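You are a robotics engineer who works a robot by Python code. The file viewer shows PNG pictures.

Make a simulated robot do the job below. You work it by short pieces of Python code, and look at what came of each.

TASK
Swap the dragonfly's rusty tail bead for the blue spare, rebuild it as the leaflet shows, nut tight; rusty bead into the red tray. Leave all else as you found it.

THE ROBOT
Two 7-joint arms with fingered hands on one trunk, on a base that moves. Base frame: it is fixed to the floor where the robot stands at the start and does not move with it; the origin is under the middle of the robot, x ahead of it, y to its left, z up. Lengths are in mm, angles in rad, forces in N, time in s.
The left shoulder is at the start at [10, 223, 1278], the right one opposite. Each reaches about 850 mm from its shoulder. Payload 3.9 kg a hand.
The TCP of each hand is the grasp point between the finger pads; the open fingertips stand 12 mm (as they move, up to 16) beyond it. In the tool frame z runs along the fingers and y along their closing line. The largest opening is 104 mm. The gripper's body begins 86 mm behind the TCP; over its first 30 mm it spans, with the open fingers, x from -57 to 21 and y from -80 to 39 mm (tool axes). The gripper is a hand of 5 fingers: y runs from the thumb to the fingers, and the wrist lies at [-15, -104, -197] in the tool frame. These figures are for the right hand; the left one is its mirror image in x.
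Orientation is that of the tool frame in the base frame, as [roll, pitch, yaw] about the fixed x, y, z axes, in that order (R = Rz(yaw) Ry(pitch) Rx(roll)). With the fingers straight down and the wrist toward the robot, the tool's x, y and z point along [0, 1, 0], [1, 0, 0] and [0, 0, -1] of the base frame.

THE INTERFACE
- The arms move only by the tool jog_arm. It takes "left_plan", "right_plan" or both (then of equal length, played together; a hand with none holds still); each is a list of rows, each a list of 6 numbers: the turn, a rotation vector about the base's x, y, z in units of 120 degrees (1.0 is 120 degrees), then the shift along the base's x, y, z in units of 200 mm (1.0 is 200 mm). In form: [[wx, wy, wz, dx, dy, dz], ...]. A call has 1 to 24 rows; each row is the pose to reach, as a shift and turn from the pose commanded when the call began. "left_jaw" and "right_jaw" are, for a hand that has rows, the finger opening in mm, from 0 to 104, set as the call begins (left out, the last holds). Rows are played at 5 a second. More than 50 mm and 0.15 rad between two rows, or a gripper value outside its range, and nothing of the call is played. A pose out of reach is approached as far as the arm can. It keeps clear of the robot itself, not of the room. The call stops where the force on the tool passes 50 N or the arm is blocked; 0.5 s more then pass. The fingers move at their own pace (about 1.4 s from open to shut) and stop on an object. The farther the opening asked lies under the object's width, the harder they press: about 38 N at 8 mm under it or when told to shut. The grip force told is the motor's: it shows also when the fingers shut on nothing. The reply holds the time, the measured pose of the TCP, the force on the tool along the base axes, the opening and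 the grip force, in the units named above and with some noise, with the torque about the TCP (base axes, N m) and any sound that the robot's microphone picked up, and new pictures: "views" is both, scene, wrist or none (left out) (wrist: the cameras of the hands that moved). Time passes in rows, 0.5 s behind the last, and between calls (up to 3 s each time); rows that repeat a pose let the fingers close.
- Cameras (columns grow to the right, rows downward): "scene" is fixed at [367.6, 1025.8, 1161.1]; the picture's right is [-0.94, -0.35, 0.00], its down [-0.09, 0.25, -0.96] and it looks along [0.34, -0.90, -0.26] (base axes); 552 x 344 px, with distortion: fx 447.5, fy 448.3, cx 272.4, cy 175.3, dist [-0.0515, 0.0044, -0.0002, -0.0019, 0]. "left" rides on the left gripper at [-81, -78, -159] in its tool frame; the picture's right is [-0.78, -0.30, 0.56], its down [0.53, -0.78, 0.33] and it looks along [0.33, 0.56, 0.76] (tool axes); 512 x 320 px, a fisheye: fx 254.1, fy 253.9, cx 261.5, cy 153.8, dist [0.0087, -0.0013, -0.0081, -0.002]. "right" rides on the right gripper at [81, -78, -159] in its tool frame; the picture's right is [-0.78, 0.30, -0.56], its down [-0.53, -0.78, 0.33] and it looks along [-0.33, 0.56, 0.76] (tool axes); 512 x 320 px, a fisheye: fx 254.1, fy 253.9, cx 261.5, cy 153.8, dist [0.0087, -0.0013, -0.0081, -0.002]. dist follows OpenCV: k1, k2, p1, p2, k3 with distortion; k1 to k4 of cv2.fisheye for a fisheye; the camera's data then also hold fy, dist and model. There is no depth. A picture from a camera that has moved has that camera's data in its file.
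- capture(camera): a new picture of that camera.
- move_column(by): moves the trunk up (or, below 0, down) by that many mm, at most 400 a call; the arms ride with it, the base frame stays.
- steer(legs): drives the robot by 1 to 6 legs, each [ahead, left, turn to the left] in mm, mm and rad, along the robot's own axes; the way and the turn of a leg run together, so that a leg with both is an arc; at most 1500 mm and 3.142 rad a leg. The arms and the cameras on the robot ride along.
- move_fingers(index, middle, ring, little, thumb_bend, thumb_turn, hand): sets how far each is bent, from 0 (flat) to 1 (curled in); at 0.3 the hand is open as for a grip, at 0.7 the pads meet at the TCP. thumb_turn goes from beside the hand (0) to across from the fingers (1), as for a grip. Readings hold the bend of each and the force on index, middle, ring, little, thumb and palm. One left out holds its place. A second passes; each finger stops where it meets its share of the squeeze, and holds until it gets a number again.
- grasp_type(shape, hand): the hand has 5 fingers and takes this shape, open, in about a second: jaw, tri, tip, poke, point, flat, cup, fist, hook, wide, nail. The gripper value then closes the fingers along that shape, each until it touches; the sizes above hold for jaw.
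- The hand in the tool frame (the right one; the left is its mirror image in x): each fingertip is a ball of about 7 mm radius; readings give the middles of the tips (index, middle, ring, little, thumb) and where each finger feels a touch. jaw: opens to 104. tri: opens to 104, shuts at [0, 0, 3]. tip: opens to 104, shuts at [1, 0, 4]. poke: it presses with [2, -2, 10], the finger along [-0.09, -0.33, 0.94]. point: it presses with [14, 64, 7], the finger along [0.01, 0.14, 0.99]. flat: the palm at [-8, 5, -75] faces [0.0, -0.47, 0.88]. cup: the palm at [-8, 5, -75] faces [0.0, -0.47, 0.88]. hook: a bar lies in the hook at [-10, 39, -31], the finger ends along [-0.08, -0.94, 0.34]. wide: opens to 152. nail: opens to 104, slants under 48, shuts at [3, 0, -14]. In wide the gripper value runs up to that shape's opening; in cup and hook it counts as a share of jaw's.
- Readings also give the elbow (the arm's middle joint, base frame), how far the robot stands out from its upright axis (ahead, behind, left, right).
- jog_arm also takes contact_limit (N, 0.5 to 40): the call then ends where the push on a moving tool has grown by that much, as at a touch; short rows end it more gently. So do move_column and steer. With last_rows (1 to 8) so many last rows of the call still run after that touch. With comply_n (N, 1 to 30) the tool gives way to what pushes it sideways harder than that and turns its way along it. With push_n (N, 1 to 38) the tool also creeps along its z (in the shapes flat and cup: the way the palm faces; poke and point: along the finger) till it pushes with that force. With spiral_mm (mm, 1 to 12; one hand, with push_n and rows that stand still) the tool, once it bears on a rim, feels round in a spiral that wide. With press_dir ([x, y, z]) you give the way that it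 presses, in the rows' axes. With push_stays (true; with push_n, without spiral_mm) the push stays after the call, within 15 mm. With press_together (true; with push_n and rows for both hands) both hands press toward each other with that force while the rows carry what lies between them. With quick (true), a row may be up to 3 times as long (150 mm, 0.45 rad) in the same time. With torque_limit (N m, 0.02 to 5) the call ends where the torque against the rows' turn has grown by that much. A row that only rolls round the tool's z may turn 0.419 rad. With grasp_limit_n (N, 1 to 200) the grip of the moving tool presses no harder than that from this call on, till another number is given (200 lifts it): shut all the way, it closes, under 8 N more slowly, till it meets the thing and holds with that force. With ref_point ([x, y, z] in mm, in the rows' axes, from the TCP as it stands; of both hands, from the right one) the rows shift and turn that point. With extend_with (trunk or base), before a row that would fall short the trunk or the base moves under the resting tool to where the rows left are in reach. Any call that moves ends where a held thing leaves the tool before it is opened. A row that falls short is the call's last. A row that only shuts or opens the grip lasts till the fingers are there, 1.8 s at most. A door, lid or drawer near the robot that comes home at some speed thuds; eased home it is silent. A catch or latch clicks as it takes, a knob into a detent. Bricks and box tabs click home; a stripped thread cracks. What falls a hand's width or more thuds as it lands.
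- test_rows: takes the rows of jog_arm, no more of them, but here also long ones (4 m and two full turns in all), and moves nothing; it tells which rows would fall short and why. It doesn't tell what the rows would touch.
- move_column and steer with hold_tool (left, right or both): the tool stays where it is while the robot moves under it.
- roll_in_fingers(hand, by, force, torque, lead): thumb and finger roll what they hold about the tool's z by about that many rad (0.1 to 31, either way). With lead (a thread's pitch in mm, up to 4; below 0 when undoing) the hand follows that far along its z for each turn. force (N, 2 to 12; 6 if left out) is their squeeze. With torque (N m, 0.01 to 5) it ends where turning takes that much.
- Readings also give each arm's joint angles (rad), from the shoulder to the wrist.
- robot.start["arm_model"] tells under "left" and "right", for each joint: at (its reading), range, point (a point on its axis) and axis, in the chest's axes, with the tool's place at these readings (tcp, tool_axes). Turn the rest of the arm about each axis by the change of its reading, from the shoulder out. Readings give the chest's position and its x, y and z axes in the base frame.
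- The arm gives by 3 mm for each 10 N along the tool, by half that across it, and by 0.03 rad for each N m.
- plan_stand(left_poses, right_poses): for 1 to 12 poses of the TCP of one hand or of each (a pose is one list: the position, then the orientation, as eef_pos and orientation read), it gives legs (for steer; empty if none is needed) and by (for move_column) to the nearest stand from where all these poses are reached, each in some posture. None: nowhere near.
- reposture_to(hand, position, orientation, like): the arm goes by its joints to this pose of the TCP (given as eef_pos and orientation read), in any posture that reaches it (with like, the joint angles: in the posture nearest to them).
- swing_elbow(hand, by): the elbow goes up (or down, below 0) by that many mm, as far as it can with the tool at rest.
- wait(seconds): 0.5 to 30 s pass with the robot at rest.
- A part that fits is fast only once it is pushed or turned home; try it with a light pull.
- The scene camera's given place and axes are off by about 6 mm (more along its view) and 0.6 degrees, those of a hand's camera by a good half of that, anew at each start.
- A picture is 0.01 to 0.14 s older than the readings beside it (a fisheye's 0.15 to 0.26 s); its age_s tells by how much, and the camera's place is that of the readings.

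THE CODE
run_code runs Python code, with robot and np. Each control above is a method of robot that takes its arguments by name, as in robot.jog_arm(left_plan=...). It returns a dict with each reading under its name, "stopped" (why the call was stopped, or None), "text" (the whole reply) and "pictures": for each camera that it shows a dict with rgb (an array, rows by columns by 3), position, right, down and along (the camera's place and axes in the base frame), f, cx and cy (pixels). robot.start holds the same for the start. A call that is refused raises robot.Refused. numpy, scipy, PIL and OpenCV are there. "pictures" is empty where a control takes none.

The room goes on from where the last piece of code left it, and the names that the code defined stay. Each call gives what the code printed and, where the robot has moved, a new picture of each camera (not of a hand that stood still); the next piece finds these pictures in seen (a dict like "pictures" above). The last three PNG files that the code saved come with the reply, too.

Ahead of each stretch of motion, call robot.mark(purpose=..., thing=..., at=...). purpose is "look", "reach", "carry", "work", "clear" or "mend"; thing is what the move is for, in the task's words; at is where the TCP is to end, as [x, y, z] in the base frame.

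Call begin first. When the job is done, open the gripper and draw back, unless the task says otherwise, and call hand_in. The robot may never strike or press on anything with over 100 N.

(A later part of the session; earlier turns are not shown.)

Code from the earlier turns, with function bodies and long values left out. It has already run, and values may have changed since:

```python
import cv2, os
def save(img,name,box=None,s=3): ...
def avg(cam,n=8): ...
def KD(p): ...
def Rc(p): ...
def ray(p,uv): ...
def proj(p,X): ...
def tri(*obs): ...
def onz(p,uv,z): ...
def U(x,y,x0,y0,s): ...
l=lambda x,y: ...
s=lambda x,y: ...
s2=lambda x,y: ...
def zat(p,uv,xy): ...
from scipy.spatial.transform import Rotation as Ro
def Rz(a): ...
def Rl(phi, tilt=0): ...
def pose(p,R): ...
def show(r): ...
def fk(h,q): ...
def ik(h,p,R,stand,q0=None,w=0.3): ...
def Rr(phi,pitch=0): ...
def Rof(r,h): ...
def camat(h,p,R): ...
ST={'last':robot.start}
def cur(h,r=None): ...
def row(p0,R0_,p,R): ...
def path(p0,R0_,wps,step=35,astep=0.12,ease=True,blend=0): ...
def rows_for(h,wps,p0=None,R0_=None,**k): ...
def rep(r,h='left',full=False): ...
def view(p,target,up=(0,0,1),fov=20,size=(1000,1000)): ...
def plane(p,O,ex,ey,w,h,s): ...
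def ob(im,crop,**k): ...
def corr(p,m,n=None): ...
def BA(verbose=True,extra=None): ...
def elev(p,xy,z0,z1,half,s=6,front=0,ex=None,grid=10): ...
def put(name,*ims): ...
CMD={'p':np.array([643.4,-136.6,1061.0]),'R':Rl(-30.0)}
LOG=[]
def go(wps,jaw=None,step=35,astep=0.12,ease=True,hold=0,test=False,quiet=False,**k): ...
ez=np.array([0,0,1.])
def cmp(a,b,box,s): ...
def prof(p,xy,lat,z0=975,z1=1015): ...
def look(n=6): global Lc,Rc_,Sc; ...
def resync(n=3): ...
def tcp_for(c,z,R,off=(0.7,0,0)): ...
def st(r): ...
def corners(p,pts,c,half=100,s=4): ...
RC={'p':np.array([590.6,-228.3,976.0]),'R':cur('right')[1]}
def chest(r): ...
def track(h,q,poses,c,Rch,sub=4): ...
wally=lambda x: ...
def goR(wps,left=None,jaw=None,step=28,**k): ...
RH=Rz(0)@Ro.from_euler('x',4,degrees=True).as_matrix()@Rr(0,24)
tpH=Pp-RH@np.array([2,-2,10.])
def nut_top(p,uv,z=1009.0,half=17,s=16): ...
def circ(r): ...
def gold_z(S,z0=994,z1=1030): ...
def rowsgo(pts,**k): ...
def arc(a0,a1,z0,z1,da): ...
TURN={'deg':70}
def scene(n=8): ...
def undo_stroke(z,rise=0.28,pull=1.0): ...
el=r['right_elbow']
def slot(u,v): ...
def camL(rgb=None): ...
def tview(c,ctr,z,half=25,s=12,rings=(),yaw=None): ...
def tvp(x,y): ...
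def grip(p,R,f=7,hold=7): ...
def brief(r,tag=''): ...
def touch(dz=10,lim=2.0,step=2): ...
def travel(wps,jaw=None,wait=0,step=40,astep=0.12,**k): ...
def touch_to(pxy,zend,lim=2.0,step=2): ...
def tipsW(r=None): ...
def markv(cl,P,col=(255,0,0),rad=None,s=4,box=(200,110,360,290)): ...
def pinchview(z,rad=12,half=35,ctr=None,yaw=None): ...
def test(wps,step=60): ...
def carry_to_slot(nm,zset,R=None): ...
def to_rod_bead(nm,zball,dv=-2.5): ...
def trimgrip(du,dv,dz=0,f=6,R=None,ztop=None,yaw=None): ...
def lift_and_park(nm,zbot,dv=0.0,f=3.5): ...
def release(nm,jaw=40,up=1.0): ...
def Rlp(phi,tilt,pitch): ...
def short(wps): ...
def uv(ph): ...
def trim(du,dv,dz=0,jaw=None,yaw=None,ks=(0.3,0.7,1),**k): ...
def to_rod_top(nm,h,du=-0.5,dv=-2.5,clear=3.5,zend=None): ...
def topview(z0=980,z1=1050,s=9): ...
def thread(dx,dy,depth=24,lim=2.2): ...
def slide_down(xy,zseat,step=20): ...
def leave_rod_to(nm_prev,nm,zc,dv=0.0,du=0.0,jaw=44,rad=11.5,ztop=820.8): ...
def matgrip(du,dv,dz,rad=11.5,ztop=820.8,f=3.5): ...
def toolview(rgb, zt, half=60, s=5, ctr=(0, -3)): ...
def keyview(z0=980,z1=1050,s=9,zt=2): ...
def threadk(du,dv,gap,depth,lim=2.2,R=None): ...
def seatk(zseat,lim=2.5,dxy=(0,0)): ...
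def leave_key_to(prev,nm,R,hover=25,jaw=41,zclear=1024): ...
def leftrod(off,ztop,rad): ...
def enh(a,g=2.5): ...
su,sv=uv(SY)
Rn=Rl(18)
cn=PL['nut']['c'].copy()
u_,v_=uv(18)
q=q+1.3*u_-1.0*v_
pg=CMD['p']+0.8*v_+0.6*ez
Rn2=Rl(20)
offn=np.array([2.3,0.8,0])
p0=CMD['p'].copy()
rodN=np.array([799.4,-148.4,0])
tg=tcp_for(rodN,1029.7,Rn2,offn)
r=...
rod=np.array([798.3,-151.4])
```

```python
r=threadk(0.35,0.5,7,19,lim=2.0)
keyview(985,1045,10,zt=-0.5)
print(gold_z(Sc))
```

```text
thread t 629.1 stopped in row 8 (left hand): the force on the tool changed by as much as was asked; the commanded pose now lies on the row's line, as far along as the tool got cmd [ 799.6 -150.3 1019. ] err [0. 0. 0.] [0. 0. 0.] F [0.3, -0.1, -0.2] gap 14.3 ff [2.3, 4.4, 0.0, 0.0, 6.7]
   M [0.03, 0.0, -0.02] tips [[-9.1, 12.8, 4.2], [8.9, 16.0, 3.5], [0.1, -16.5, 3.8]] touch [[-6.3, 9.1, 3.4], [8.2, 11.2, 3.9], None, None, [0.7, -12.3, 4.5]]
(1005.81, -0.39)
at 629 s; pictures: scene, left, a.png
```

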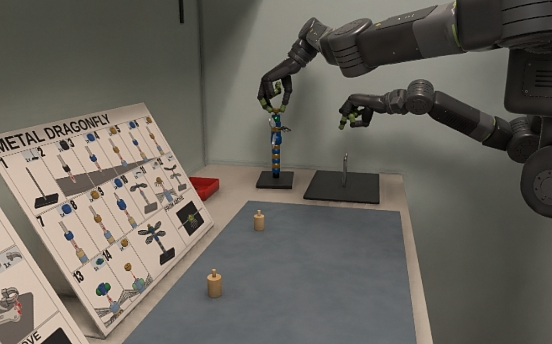

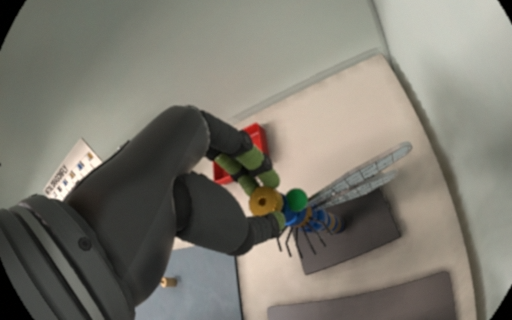

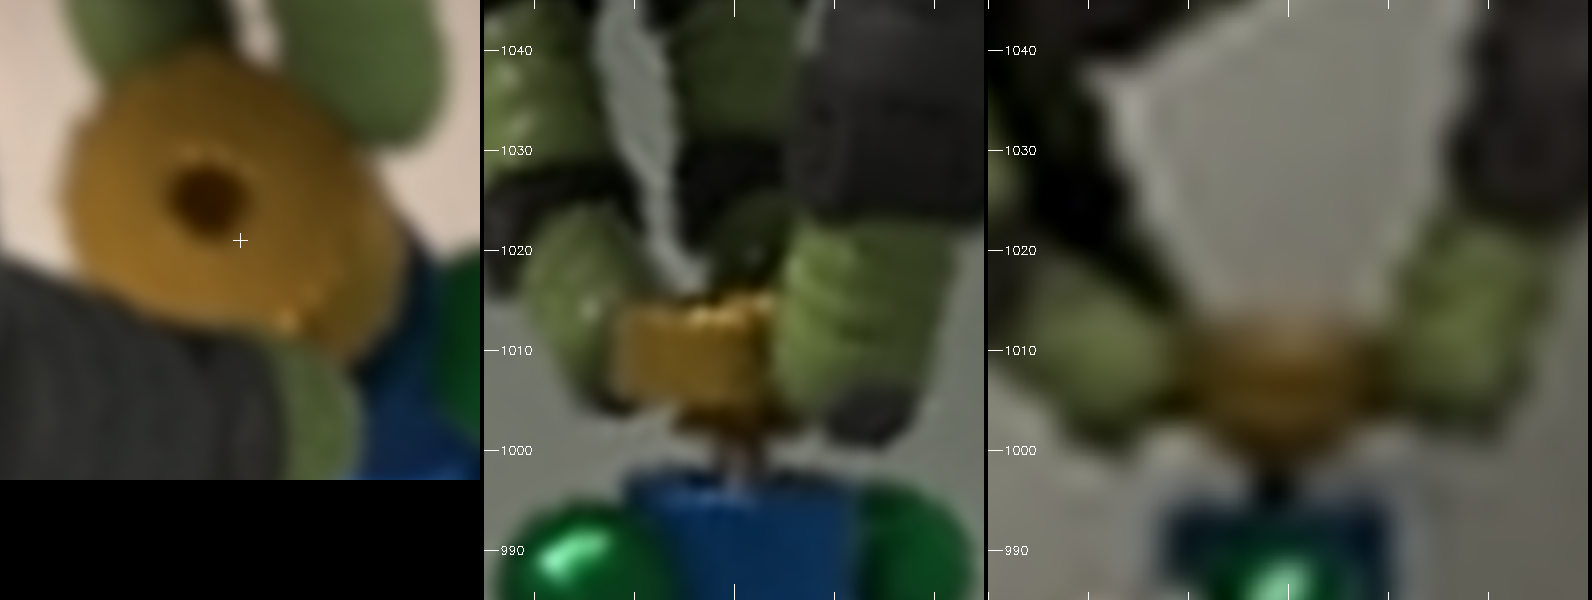

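```python
nutc=(CMD['p']+CMD['R']@offn)*[1,1,0]
def ncen(a): return nutc+np.array([0,1.0*(20-a)/82,0])
def narc(a0,a1,z0,z1,da,off):
    n=int(np.ceil(abs(a1-a0)/da))+1;w=np.ones(n);w[0]=w[-1]=.5;ts=np.cumsum(w)/w.sum()
    return [(tcp_for(ncen(a0+(a1-a0)*t),z0+(z1-z0)*t,Rl(a0+(a1-a0)*t),off),Rl(a0+(a1-a0)*t)) for t in ts]
z=CMD['p'][2];pts=[(CMD['p'],CMD['R'])]*2+narc(20,-80,z,z,8.0,offn)
print(nutc,robot.test_rows(left_plan=[row(CMD['p'],CMD['R'],p,R) for p,R in pts])['text'][:100])
robot.mark(purpose='work',thing='nut',at=[float(x) for x in pts[-1][0]])
r=rowsgo(pts,push_n=2.0,torque_limit=0.2);brief(r,'turn');st(r);print(r['left_eef_pos'],np.degrees(r['left_orientation']),pts[-1][0])
look(8);keyview(985,1045,10,zt=-0.5);print(gold_z(Sc))
```

```text
[ 799.6 -147.8    0. ] every row is in reach
left fingertips at the last pose, as now bent (base frame): [[790.0, -161.0, 1
turn t 632.7  cmd [ 795.6 -149.1 1015.3] err [0. 0. 0.] [0. 0. 0.] F [-2.5, -3.9, 1.9] gap 15.3 ff [5.3, 5.7, 0.1, 0.0, 6.7]
   M [-0.05, -0.05, 0.03] tips [[-8.4, 15.4, 4.2], [8.2, 16.6, 5.4], [-1.2, -15.5, 3.4]] touch [[-6.2, 11.1, 4.5], [6.8, 12.7, 5.9], None, None, [0.9, -10.4, 2.8]]
[795.6, -149.1, 1015.3] [179.6   0.7  10.3] [ 797.2 -146.2 1019. ]
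(1017.67, -3.53)
at 633 s; pictures: scene, left, a.png
```

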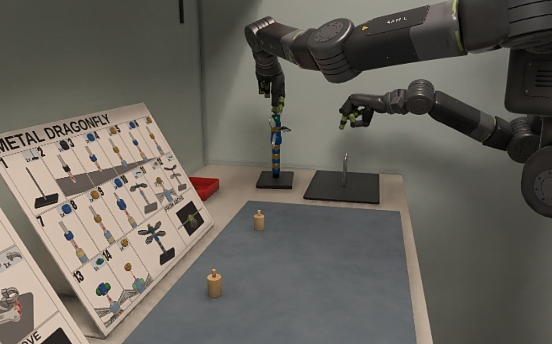

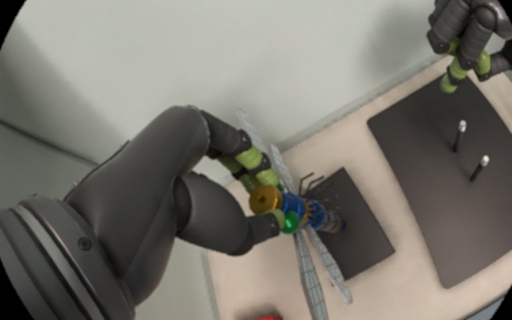

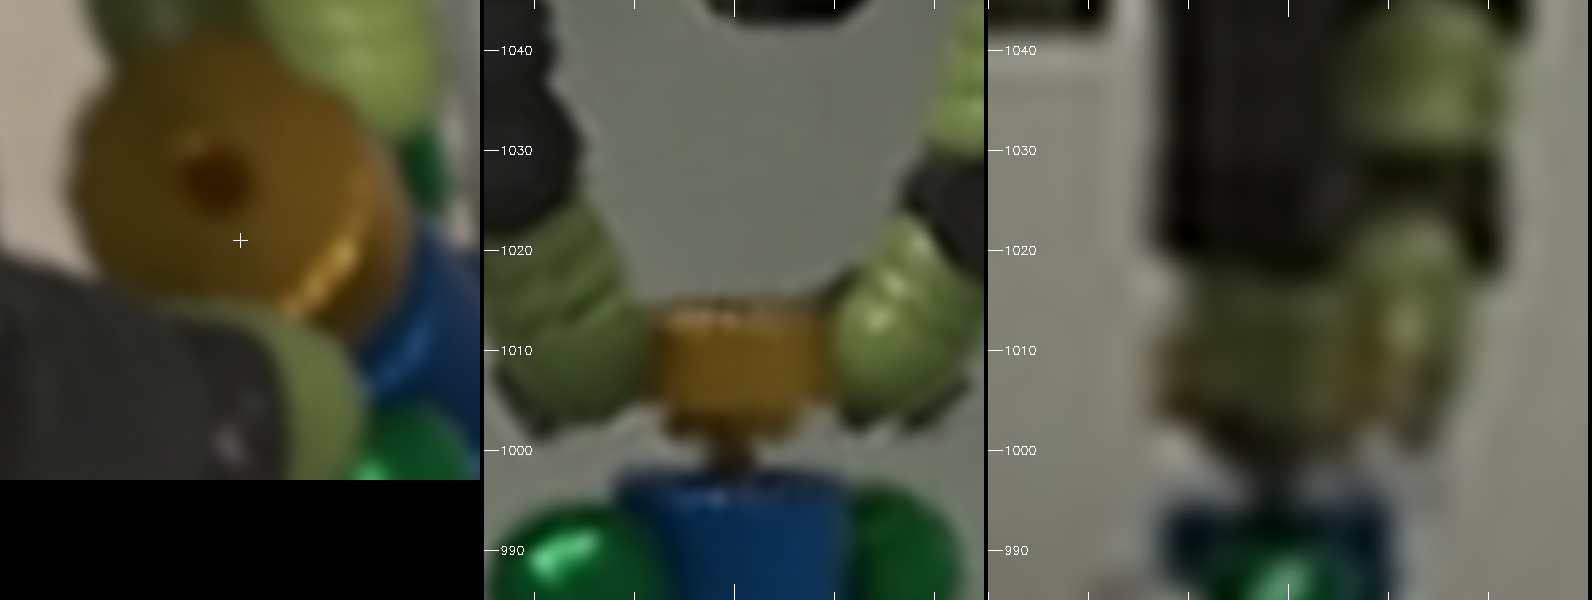

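```python
CMD['p']=np.array([797.2,-146.2,1018.2]);CMD['R']=Rl(-80)
p0=CMD['p'].copy();pg=p0+[-1.0,-2.0,0]
r=rowsgo([(p0*0.4+pg*0.6,CMD['R']),(pg,CMD['R']),(pg,CMD['R'])],left_jaw=37);brief(r,'open');st(r)
look(8);keyview(985,1045,10,zt=-0.5);print(gold_z(Sc))
print(r['right_eef_pos'],r['right_elbow'],r['chest position'],tpH,np.degrees(Ro.from_matrix(RH).as_euler('xyz')))
cl=camL(ST['Lraw']['rgb']);zz=r['left_eef_pos'][2]-CMD['p'][2]
put('b.png',tview(cl,nutc,813-zz,100,4,yaw=0))
```

```text
open t 634.6  cmd [ 796.2 -148.2 1018.2] err [-1.4 -2.  -3.9] [-7.  9.  4.] F [-0.5, -0.2, 0.4] gap 36.3 ff [0.1, 0.1, 0.0, 0.0, 0.0]
   M [-0.01, 0.01, 0.02] tips [[-8.4, 26.7, 4.0], [9.2, 25.8, 4.3], [-0.3, -25.9, 3.0]] touch None
(1017.6, -3.3)
[620.2, -208.8, 965.1] [137.5, -268.9, 950.3] [104.5, 63.6, 1230.8] [ 784.  -215.1  820.8] [156.  -4.  90.]
at 635 s; pictures: scene, left, a.png, b.png
```

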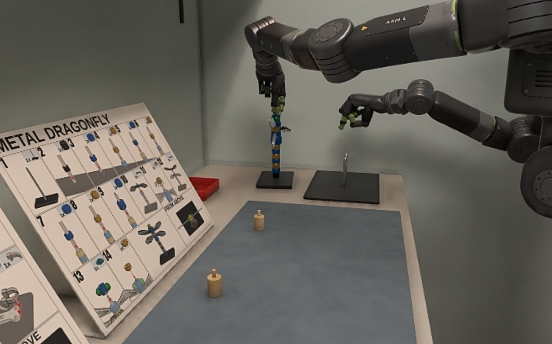

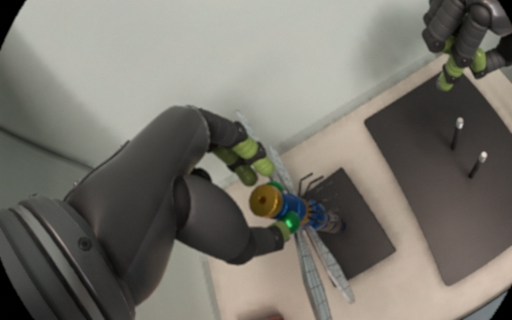

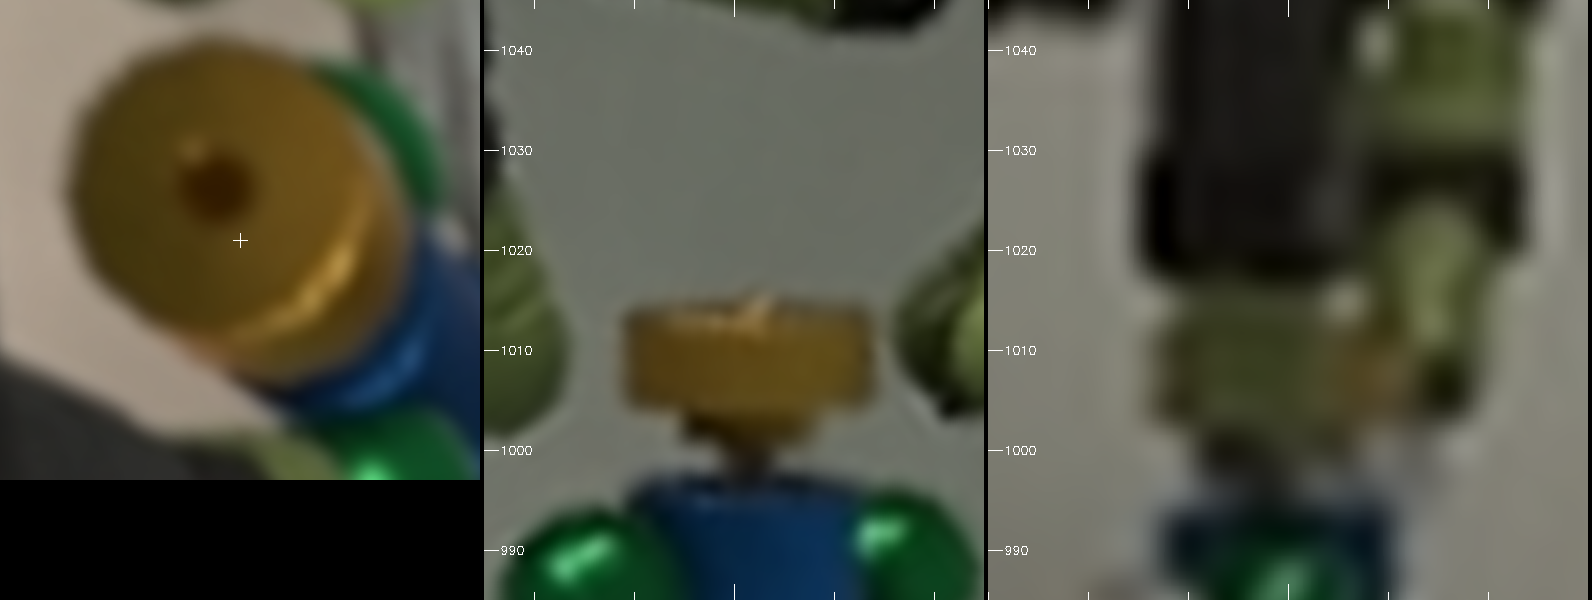

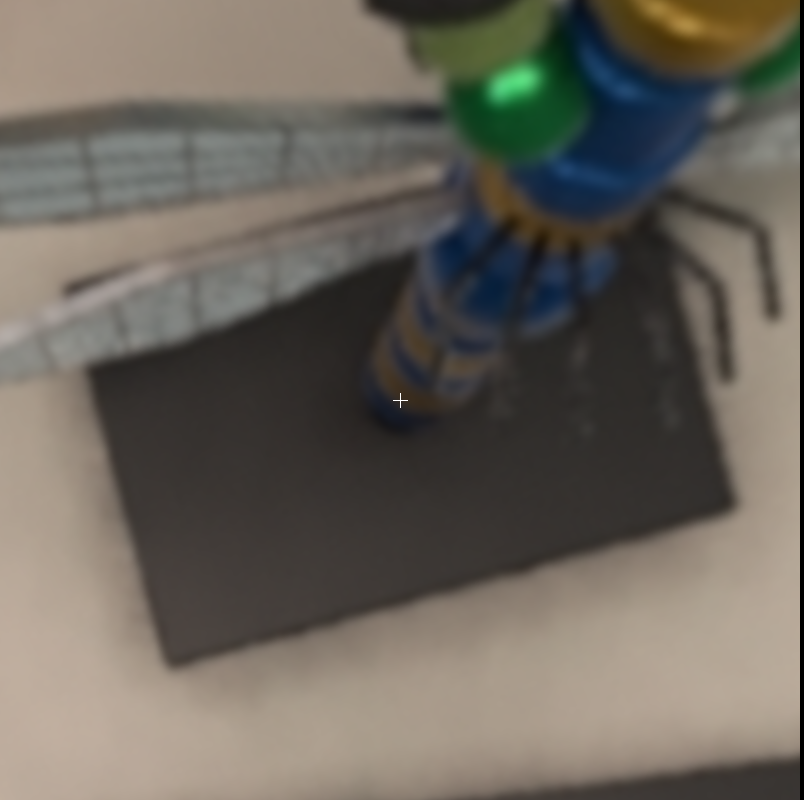

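```python
p0=CMD['p'].copy()
OFFN=np.array([0.3,-1.8,0])
def ncen(a): return nutc+np.array([-1.0,-1.0,0])*(20-a)/100
pts=narc(-80,20,p0[2]+4,p0[2]+19,12.5,OFFN)
robot.mark(purpose='reach',thing='nut',at=[float(x) for x in pts[-1][0]])
r=rowsgo([(p0+[0,0,2],CMD['R'])]+pts,left_jaw=46);brief(r,'back')
tp2=np.array([792.,-216.5,820.8])
robot.mark(purpose='reach',thing='stand',at=[float(x) for x in tp2])
r=robot.move_column(by=-100,hold_tool='both');rep(r,'left');rep(r,'right');el=r['right_elbow'];print(el,el[1]-wally(el[0]),r['left_elbow'],r['chest position'],r['right_joint angles'])
```

```text
Traceback (most recent call last):
  File "code168", line 6, in <module>
    r=rowsgo([(p0+[0,0,2],CMD['R'])]+pts,left_jaw=46);brief(r,'back')
  File "code50", line 13, in rowsgo
    r=robot.jog_arm(left_plan=rw,**k);p,R=cur('left',r);ST['last']=r
Refused: row 9 steps farther than a row can; nothing moved
at 635 s; pictures: scene
```

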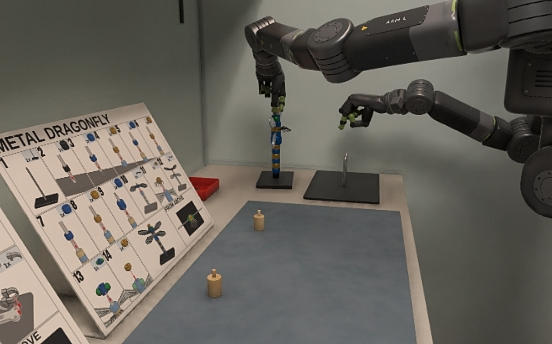

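```python
pts=narc(-80,20,p0[2]+2,p0[2]+19,8.4,OFFN)
robot.mark(purpose='reach',thing='nut',at=[float(x) for x in pts[-1][0]])
r=rowsgo([(p0+[0,0,2],CMD['R'])]+pts,left_jaw=46);brief(r,'back')
tp2=np.array([792.,-216.5,820.8])
robot.mark(purpose='reach',thing='stand',at=[float(x) for x in tp2])
r=robot.move_column(by=-100,hold_tool='both');rep(r,'left');rep(r,'right');el=r['right_elbow'];print(el,el[1]-wally(el[0]),r['left_elbow'],r['chest position'],r['right_joint angles'])
look(6);put('a.png',elev(Rc_,rod,960,1060,50,6),elev(Sc,rod,960,1060,50,6))
```

```text
back t 638.5  cmd [ 801.4 -147.5 1037.2] err [-0.9 -0.9 -5.5] [-7. -3.  0.] F [-0.2, -0.2, -0.6] gap 43.9 ff [0.0, 0.0, 0.0, 0.0, 0.0]
t 640.7 stop None | left [801.4, -146.3, 1032.5] [180.    0.5 110. ] F [-0.3, -0.5, -0.1] M [-0.01, 0.0, 0.03] gap 43.9 grip 0.1 ff [0.0, 0.0, 0.0, 0.0, 0.0, 0.0]
    ['stops so far: 1']
t 640.7 stop None | right [620.1, -209.1, 965.4] [142.2  -0.1  80.4] F [0.3, -0.7, 0.6] M [-0.02, 0.01, -0.01] gap 0.2 grip 0.0 ff [0.1, 0.0, 0.1, 0.0, 0.0, 0.0]
    ['stops so far: 1']
[196.4, -291.4, 873.2] 113.87080000000003 [557.2, 83.9, 1126.5] [119.7, 54.6, 1132.6] [0.689, 0.152, -0.696, 1.976, -0.044, -1.145, 0.532]
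at 641 s; pictures: scene, left, a.png
```

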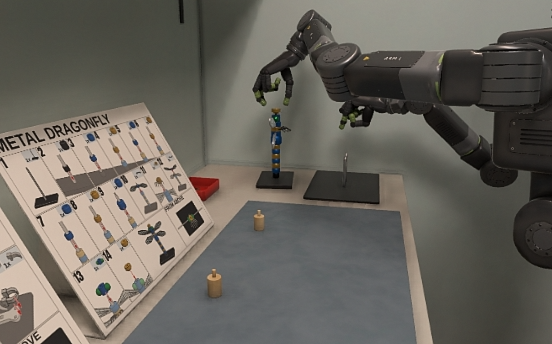

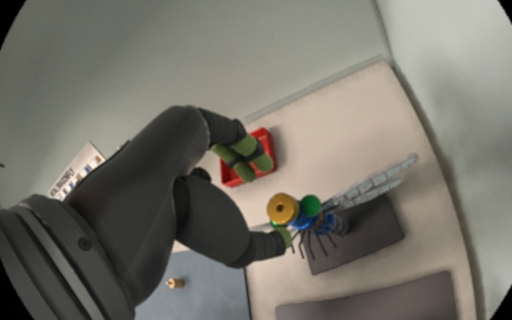

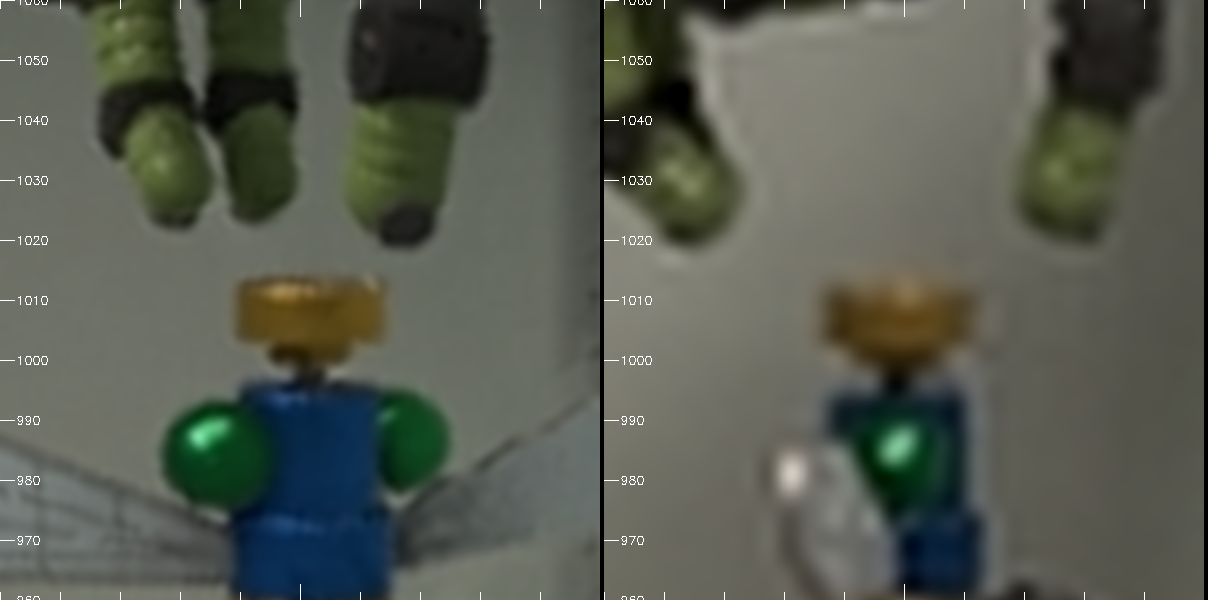

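```python
r=robot.swing_elbow(hand='right',by=-15);el=r['right_elbow'];print(el,el[1]-wally(el[0]),r['right_joint angles'],r['right_eef_pos'],[l for l in r['text'].split('\n') if 'elbow' in l and not l.startswith(('left_','right_'))])
r=goR([(np.array([700,-187,897.]),RH)],step=20)
```

```text
[197.0, -259.2, 856.8] 145.97899999999998 [0.634, 0.068, -0.611, 1.981, -0.054, -1.148, 0.41] [619.1, -208.6, 965.2] []
t 643.4 stop None | right [699.5, -187.0, 897.1] [155.8  -4.2  90.4] F [0.9, -0.4, -0.4] M [-0.02, 0.02, -0.01] gap 0.2 grip 0.0 ff [0.0, 0.1, 0.0, 0.0, 0.0, 0.0]
    ["right joints allow a turn about the tool's z of: [1.222, -1.745]", 'stops so far: 1']
elbow [255.3, -308.1, 929.1] wall gap 88 [0.955, 0.12, -0.846, 1.489, 0.377, -0.972, 0.476]
at 643 s; pictures: scene, right
```

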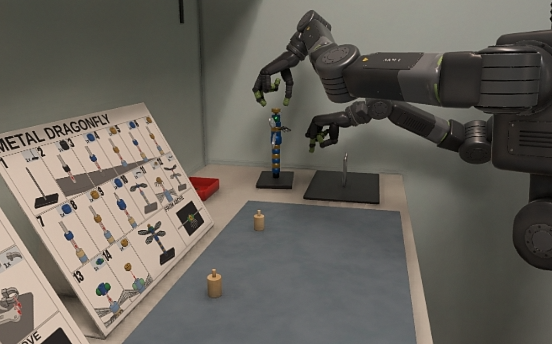

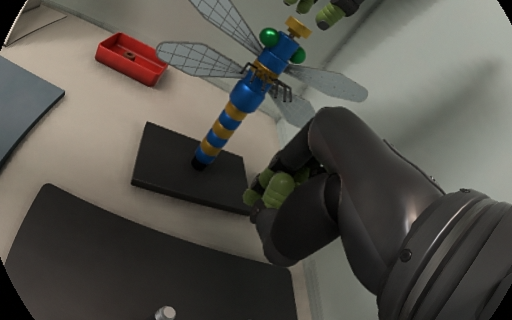

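```python
r=robot.swing_elbow(hand='right',by=-35);el=r['right_elbow'];print(el,el[1]-wally(el[0]),r['right_joint angles'],r['right_eef_pos'])
if el[1]-wally(el[0])>115:
    r=goR([(tp2+[-40,6,32],RH)],step=18)
```

```text
[254.9, -256.5, 898.3] 139.82029999999997 [0.82, -0.031, -0.602, 1.482, 0.286, -1.04, 0.23] [700.3, -188.3, 895.8]
t 646.1 stop None | right [750.8, -211.1, 853.6] [155.9  -4.2  90.5] F [0.0, 0.3, 0.4] M [0.0, 0.03, -0.01] gap 0.2 grip 0.1 ff [0.0, 0.1, 0.0, 0.0, 0.1, 0.1]
    ["right joints allow a turn about the tool's z of: [0.873, -1.047]", 'stops so far: 1']
elbow [277.2, -270.2, 929.8] wall gap 123 [0.953, -0.026, -0.71, 1.126, 0.401, -0.77, 0.223]
at 646 s; pictures: scene, right
```

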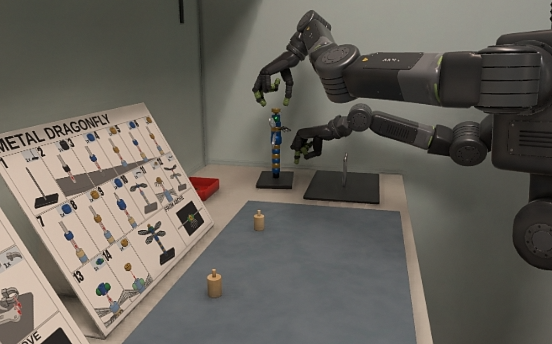

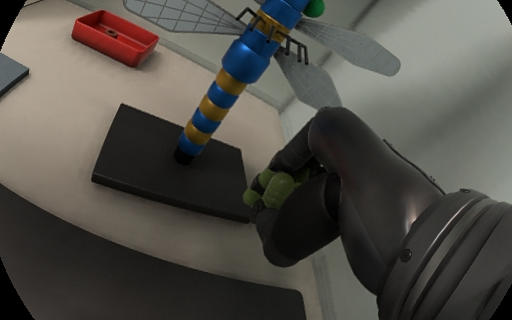

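```python
for dz in (0,-12,-22):
    print(dz,robot.test_rows(right_plan=[row(RC['p'],RC['R'],tp2+[0,0,dz],RH)])['text'][:160].replace('\n',' | '))
look(4)
put('a.png',tview(Rc_,(tp2+RH@np.array([2,-2,10]))[:2],810.9,70,5,yaw=15.5))
```

```text
0 every row is in reach | right fingertips at the last pose, as now bent (base frame): [[792.0, -213.0, 819.0], [768.0, -229.0, 862.0], [762.0, -245.0, 867.0], [759
-12 every row is in reach | right fingertips at the last pose, as now bent (base frame): [[792.0, -213.0, 807.0], [768.0, -229.0, 850.0], [762.0, -245.0, 855.0], [759
-22 every row is in reach | right fingertips at the last pose, as now bent (base frame): [[792.0, -213.0, 797.0], [768.0, -229.0, 840.0], [762.0, -245.0, 845.0], [759
at 646 s; pictures: scene, a.png
```

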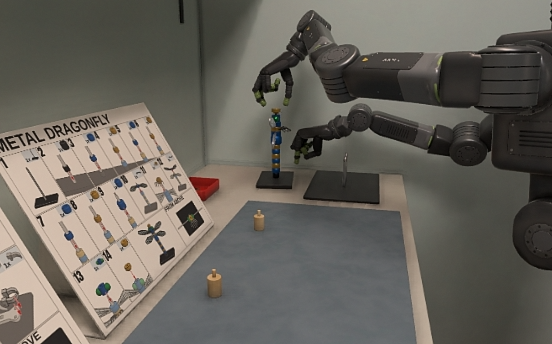

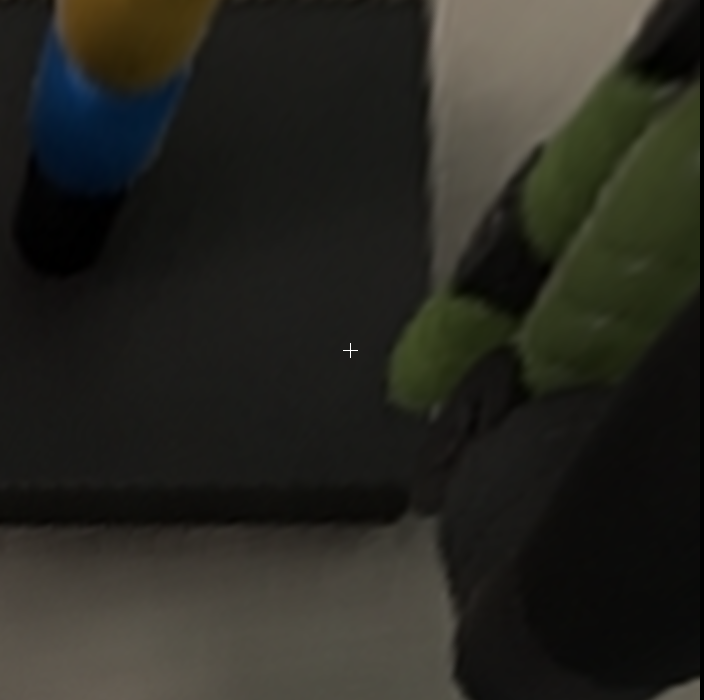

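```python
r=goR([(tp2+[-3,0,9],RH)],step=10)
look(6)
put('a.png',cv2.resize(Sc['rgb'][90:200,240:380],None,fx=7,fy=7,interpolation=cv2.INTER_CUBIC),cv2.resize(ST['Lraw']['rgb'][130:320,240:450],None,fx=3.5,fy=3.5,interpolation=cv2.INTER_CUBIC))
```

```text
t 648.3 stop None | right [787.8, -216.0, 830.8] [155.9  -4.2  90.5] F [0.5, 0.6, -0.2] M [-0.01, 0.01, -0.03] gap 0.2 grip 0.1 ff [0.0, 0.0, 0.0, 0.1, 0.0, 0.1]
    ["right joints allow a turn about the tool's z of: [1.047, -0.175]", 'stops so far: 1']
elbow [308.1, -270.0, 969.5] wall gap 118 [1.107, -0.065, -0.902, 0.812, 0.559, -0.555, 0.257]
at 648 s; pictures: scene, right, a.png
```

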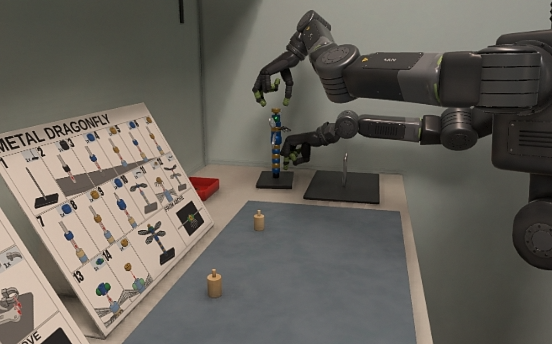

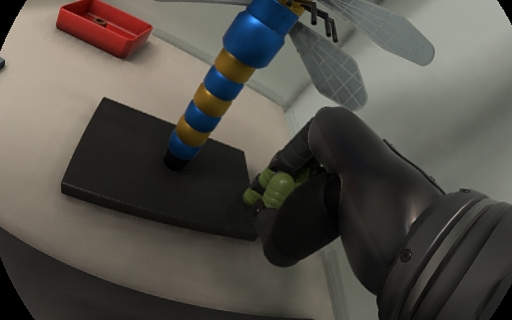

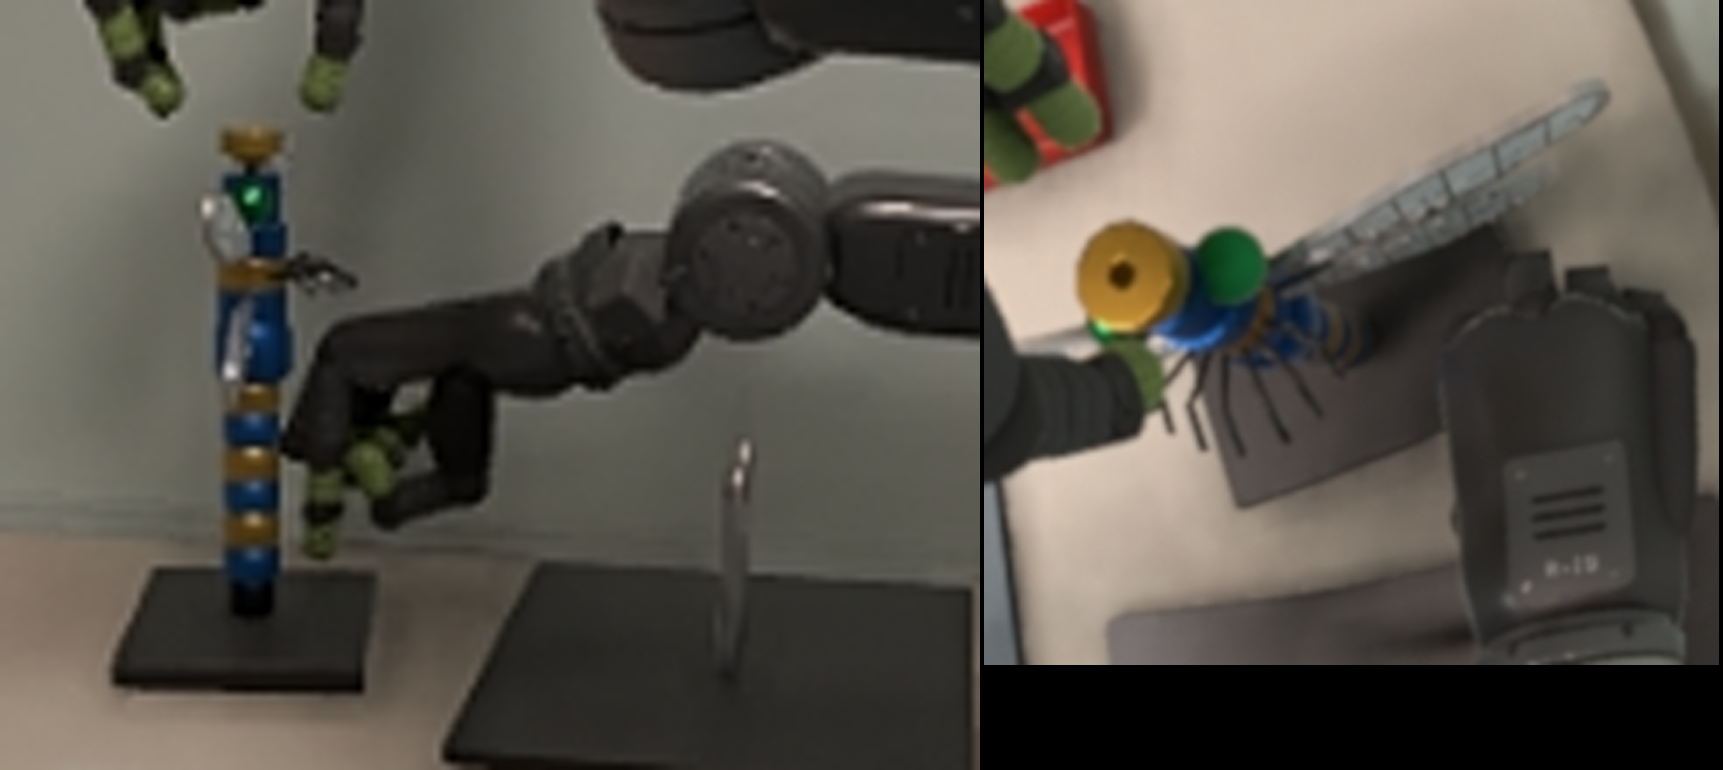

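```python
robot.mark(purpose='work',thing='stand',at=[float(x) for x in tp2])
r=robot.jog_arm(right_plan=[[0,0,0,0.005,0,0]]*10,push_n=22,press_dir=[0,0,-1],push_stays=True);rep(r,'right');rep(r,'left');el=r['right_elbow'];print(el,el[1]-wally(el[0]))
def nutview(zt=-0.5):
    r=ST['last'];look(8)
    put('a.png',toolview(ST['Lraw']['rgb'],zt,30,10,ctr=(0.3,-1.8)),elev(Sc,rod,975,1045,40,8.5))
nutview(-19.5)
```

```text
t 650.9 stop None | right [789.4, -215.6, 821.3] [154.5  -4.3  90.7] F [-4.7, -2.1, 21.4] M [0.03, -0.13, 0.02] gap 0.2 grip 0.1 ff [21.6, 0.0, 0.1, 0.0, 0.0, 0.0]
    ["right joints allow a turn about the tool's z of: [0.873, 0.0]", 'stops so far: 1']
t 650.9 stop None | left [797.5, -148.7, 1034.2] [179.9   0.5 110. ] F [0.0, 0.1, 0.8] M [0.01, 0.01, 0.03] gap 43.9 grip 0.0 ff [0.0, 0.0, 0.0, 0.1, 0.0, 0.0]
    ["right joints allow a turn about the tool's z of: [0.873, 0.0]", 'stops so far: 1']
[310.4, -264.1, 967.5] 123.72879999999998
at 651 s; pictures: scene, right, a.png
```

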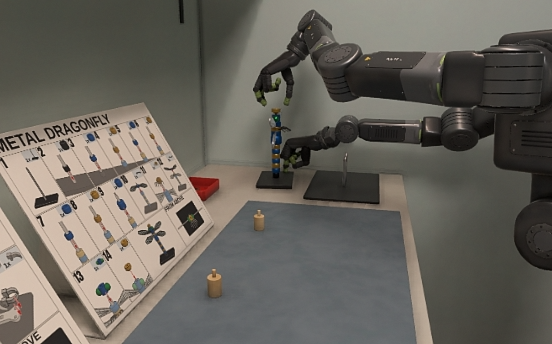

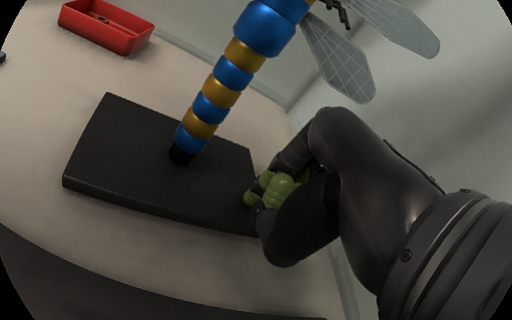

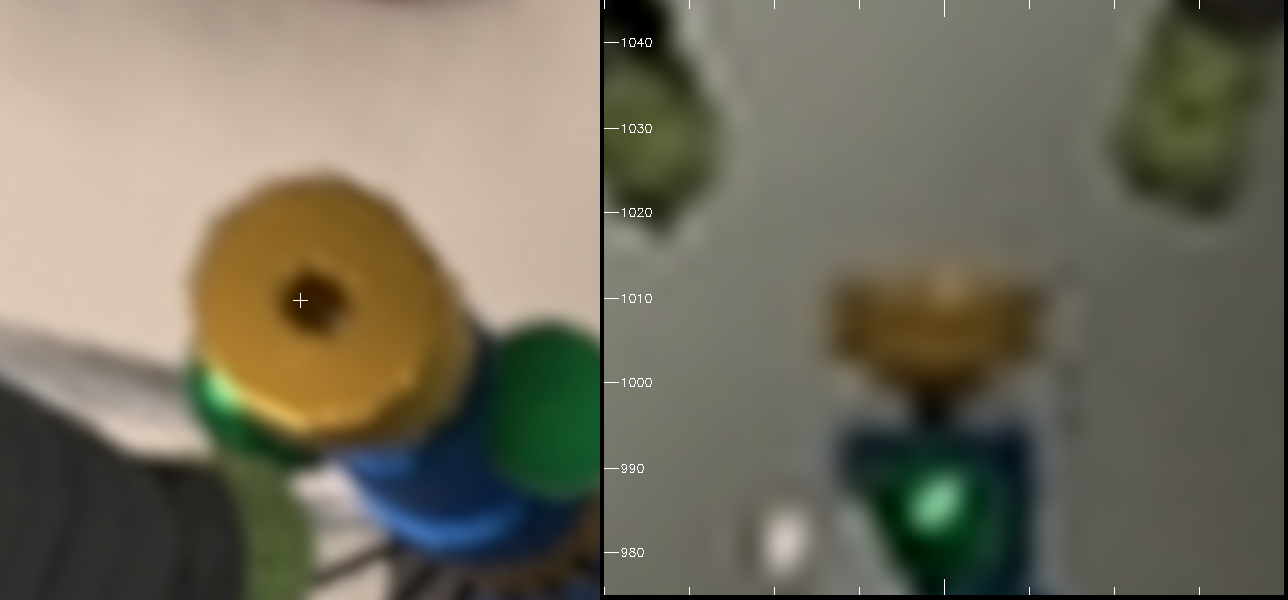

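```python
p0=CMD['p'].copy();R=CMD['R'];q=p0.copy();q[2]=1020
robot.mark(purpose='reach',thing='nut',at=[float(x) for x in q])
ts=np.sin(np.linspace(0,np.pi/2,14)[1:])
r=rowsgo([(p0+(q-p0)*t,R) for t in ts],left_jaw=40);brief(r,'down');print(r['left_eef_pos'],r['right_ft_force'],r['chest position'])
nutview()
```

```text
down t 654.6  cmd [ 801.4 -147.5 1020. ] err [-1.6 -1.1 -4.7] [-7. -5.  0.] F [0.2, -0.2, -0.2] gap 39.0 ff [0.0, 0.0, 0.0, 0.0, 0.0]
[799.8, -148.6, 1015.3] [-8.2, -0.2, 21.0] [117.2, 54.9, 1130.0]
at 655 s; pictures: scene, left, a.png
```

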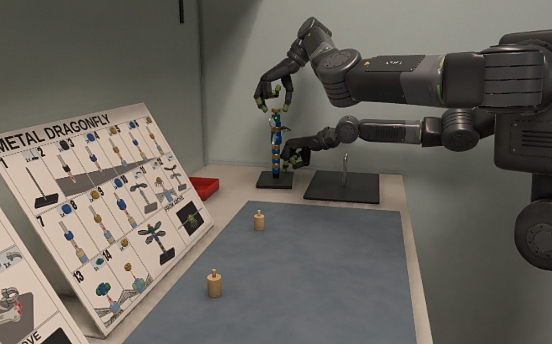

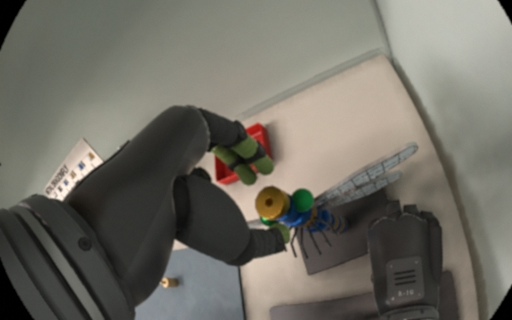

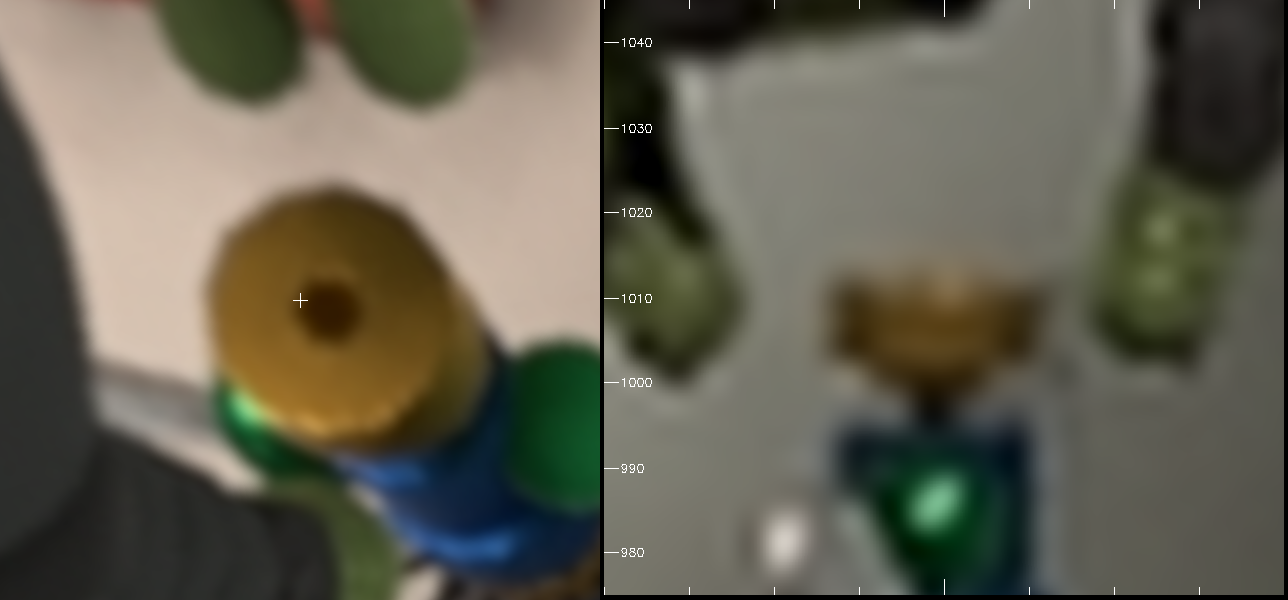

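```python
nutc=(CMD['p']+CMD['R']@np.array([-1.6,-2.2,0]))*[1,1,0];print(nutc)
def ncen(a): return nutc+np.array([-0.6,-0.3,0])*(20-a)/100
for a1 in (-80,-90,-100,-110,-120):
    pts=narc(20,a1,1018,1018,10,OFFN)
    print(a1,robot.test_rows(left_plan=[row(CMD['p'],CMD['R'],p,R) for p,R in pts])['text'].split('\n')[0][:200])
print([l for l in ST['last']['text'].split('\n') if 'allow' in l],ST['last']['left_joint angles'])
print([(j['range']) for j in robot.start['arm_model']['left']['joints']] if 'joints' in robot.start['arm_model']['left'] else robot.start['arm_model']['left'].keys())
```

```text
[ 799.9 -149.7    0. ]
-80 every row is in reach
-90 every row is in reach
-100 left hand would fall short: row 13 (row 13: the arm is stretched; short by 1.0 mm and 0.07 rad; the last pose is in reach with the trunk moved by -50.0 mm; with extend_with the robot looks for a place
-110 left hand would fall short: row 13, 14 (row 13: the arm is stretched; short by 1.0 mm and 0.157 rad; no clear posture reaches the last pose from here; it does with the base 100.0 mm ahead and 0.0 to t
-120 left hand would fall short: row 13, 14, 15 (row 13: the arm is stretched; short by 1.0 mm and 0.157 rad; no clear posture reaches the last pose from here; it does with the base 100.0 mm ahead and 0.0 
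["left joints allow a turn about the tool's z of: [1.92, -0.349]"] [1.574, 0.115, -0.986, 0.829, 0.442, -1.794, 1.285]
dict_keys(['at', 'range', 'point', 'axis', 'slides', 'tcp', 'tool_axes'])
at 655 s; pictures: scene
```

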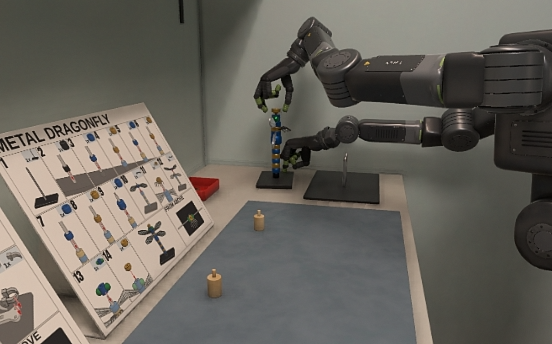

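```python
TURN['on']=100;NL=[]
def turn(z,f=6,tq=0.10,da=10.0,dz=0.7,first=None,a1=-80):
    p0=tcp_for(ncen(20),z,Rl(20),OFFN)
    pre=(first or [])+[(p0,Rl(20))]*4
    pts=narc(20,a1,z-dz*0.5,z-dz,da,OFFN)
    rw=[row(CMD['p'],CMD['R'],p,R) for p,R in pre+pts]
    r=robot.jog_arm(left_plan=rw,left_jaw=0,grasp_limit_n=f,torque_limit=tq);ST['last']=r
    p,R=cur('left',r)
    a=np.degrees(np.arctan2(R[1,1],R[0,1]))
    if r['stopped']:
        t=(20-a)/(20-a1);CMD['R']=Rl(a);CMD['p']=tcp_for(ncen(a),z-dz*(0.5+0.5*t),Rl(a),OFFN)
    else: CMD['p'],CMD['R']=pts[-1]
    LOG.append((r['time_s'],CMD['p'].copy(),p-CMD['p'],Ro.from_matrix(R@CMD['R'].T).as_rotvec()*1000,r['left_joint angles']))
    TURN['on']+=20-a
    print('turn',round(TURN['on']),'a',round(a,1),'M',r['left_moment'],'RF',r['right_ft_force'],'circ',circ(r) and circ(r)[0],'tz',[t and t[2] for t in r['left_touch']] if r.get('left_touch') else None);brief(r)
    return r
def windback(z,jaw=35,da=14):
    a=np.degrees(np.arctan2(CMD['R'][1,1],CMD['R'][0,1]))
    r=rowsgo([(CMD['p'],CMD['R'])]*2+narc(a,20,CMD['p'][2],z,da,OFFN),left_jaw=jaw)
    if r['stopped']: brief(r)
    return r
robot.mark(purpose='work',thing='nut',at=[799.,-149.,1015.])
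p0=CMD['p'].copy();pg=tcp_for(ncen(20),1018.7,Rl(20),OFFN)
r=turn(1018.7,first=[(0.5*(p0+pg),Rl(20))])
nutview()
```

```text
turn 200 a -80.2 M [-0.02, 0.04, 0.03] RF [-1.8, -0.8, 20.9] circ [ 1.3 -3.5] tz [3.9, 4.2, None, None, 3.1]
 t 658.3  cmd [ 799.3 -151.9 1018. ] err [-1.6 -0.8 -3.9] [-11.   6.  -3.] F [-4.5, -1.4, -1.2] gap 17.2 ff [3.4, 1.9, 0.0, 0.1, 5.6]
at 658 s; pictures: scene, left, a.png
```

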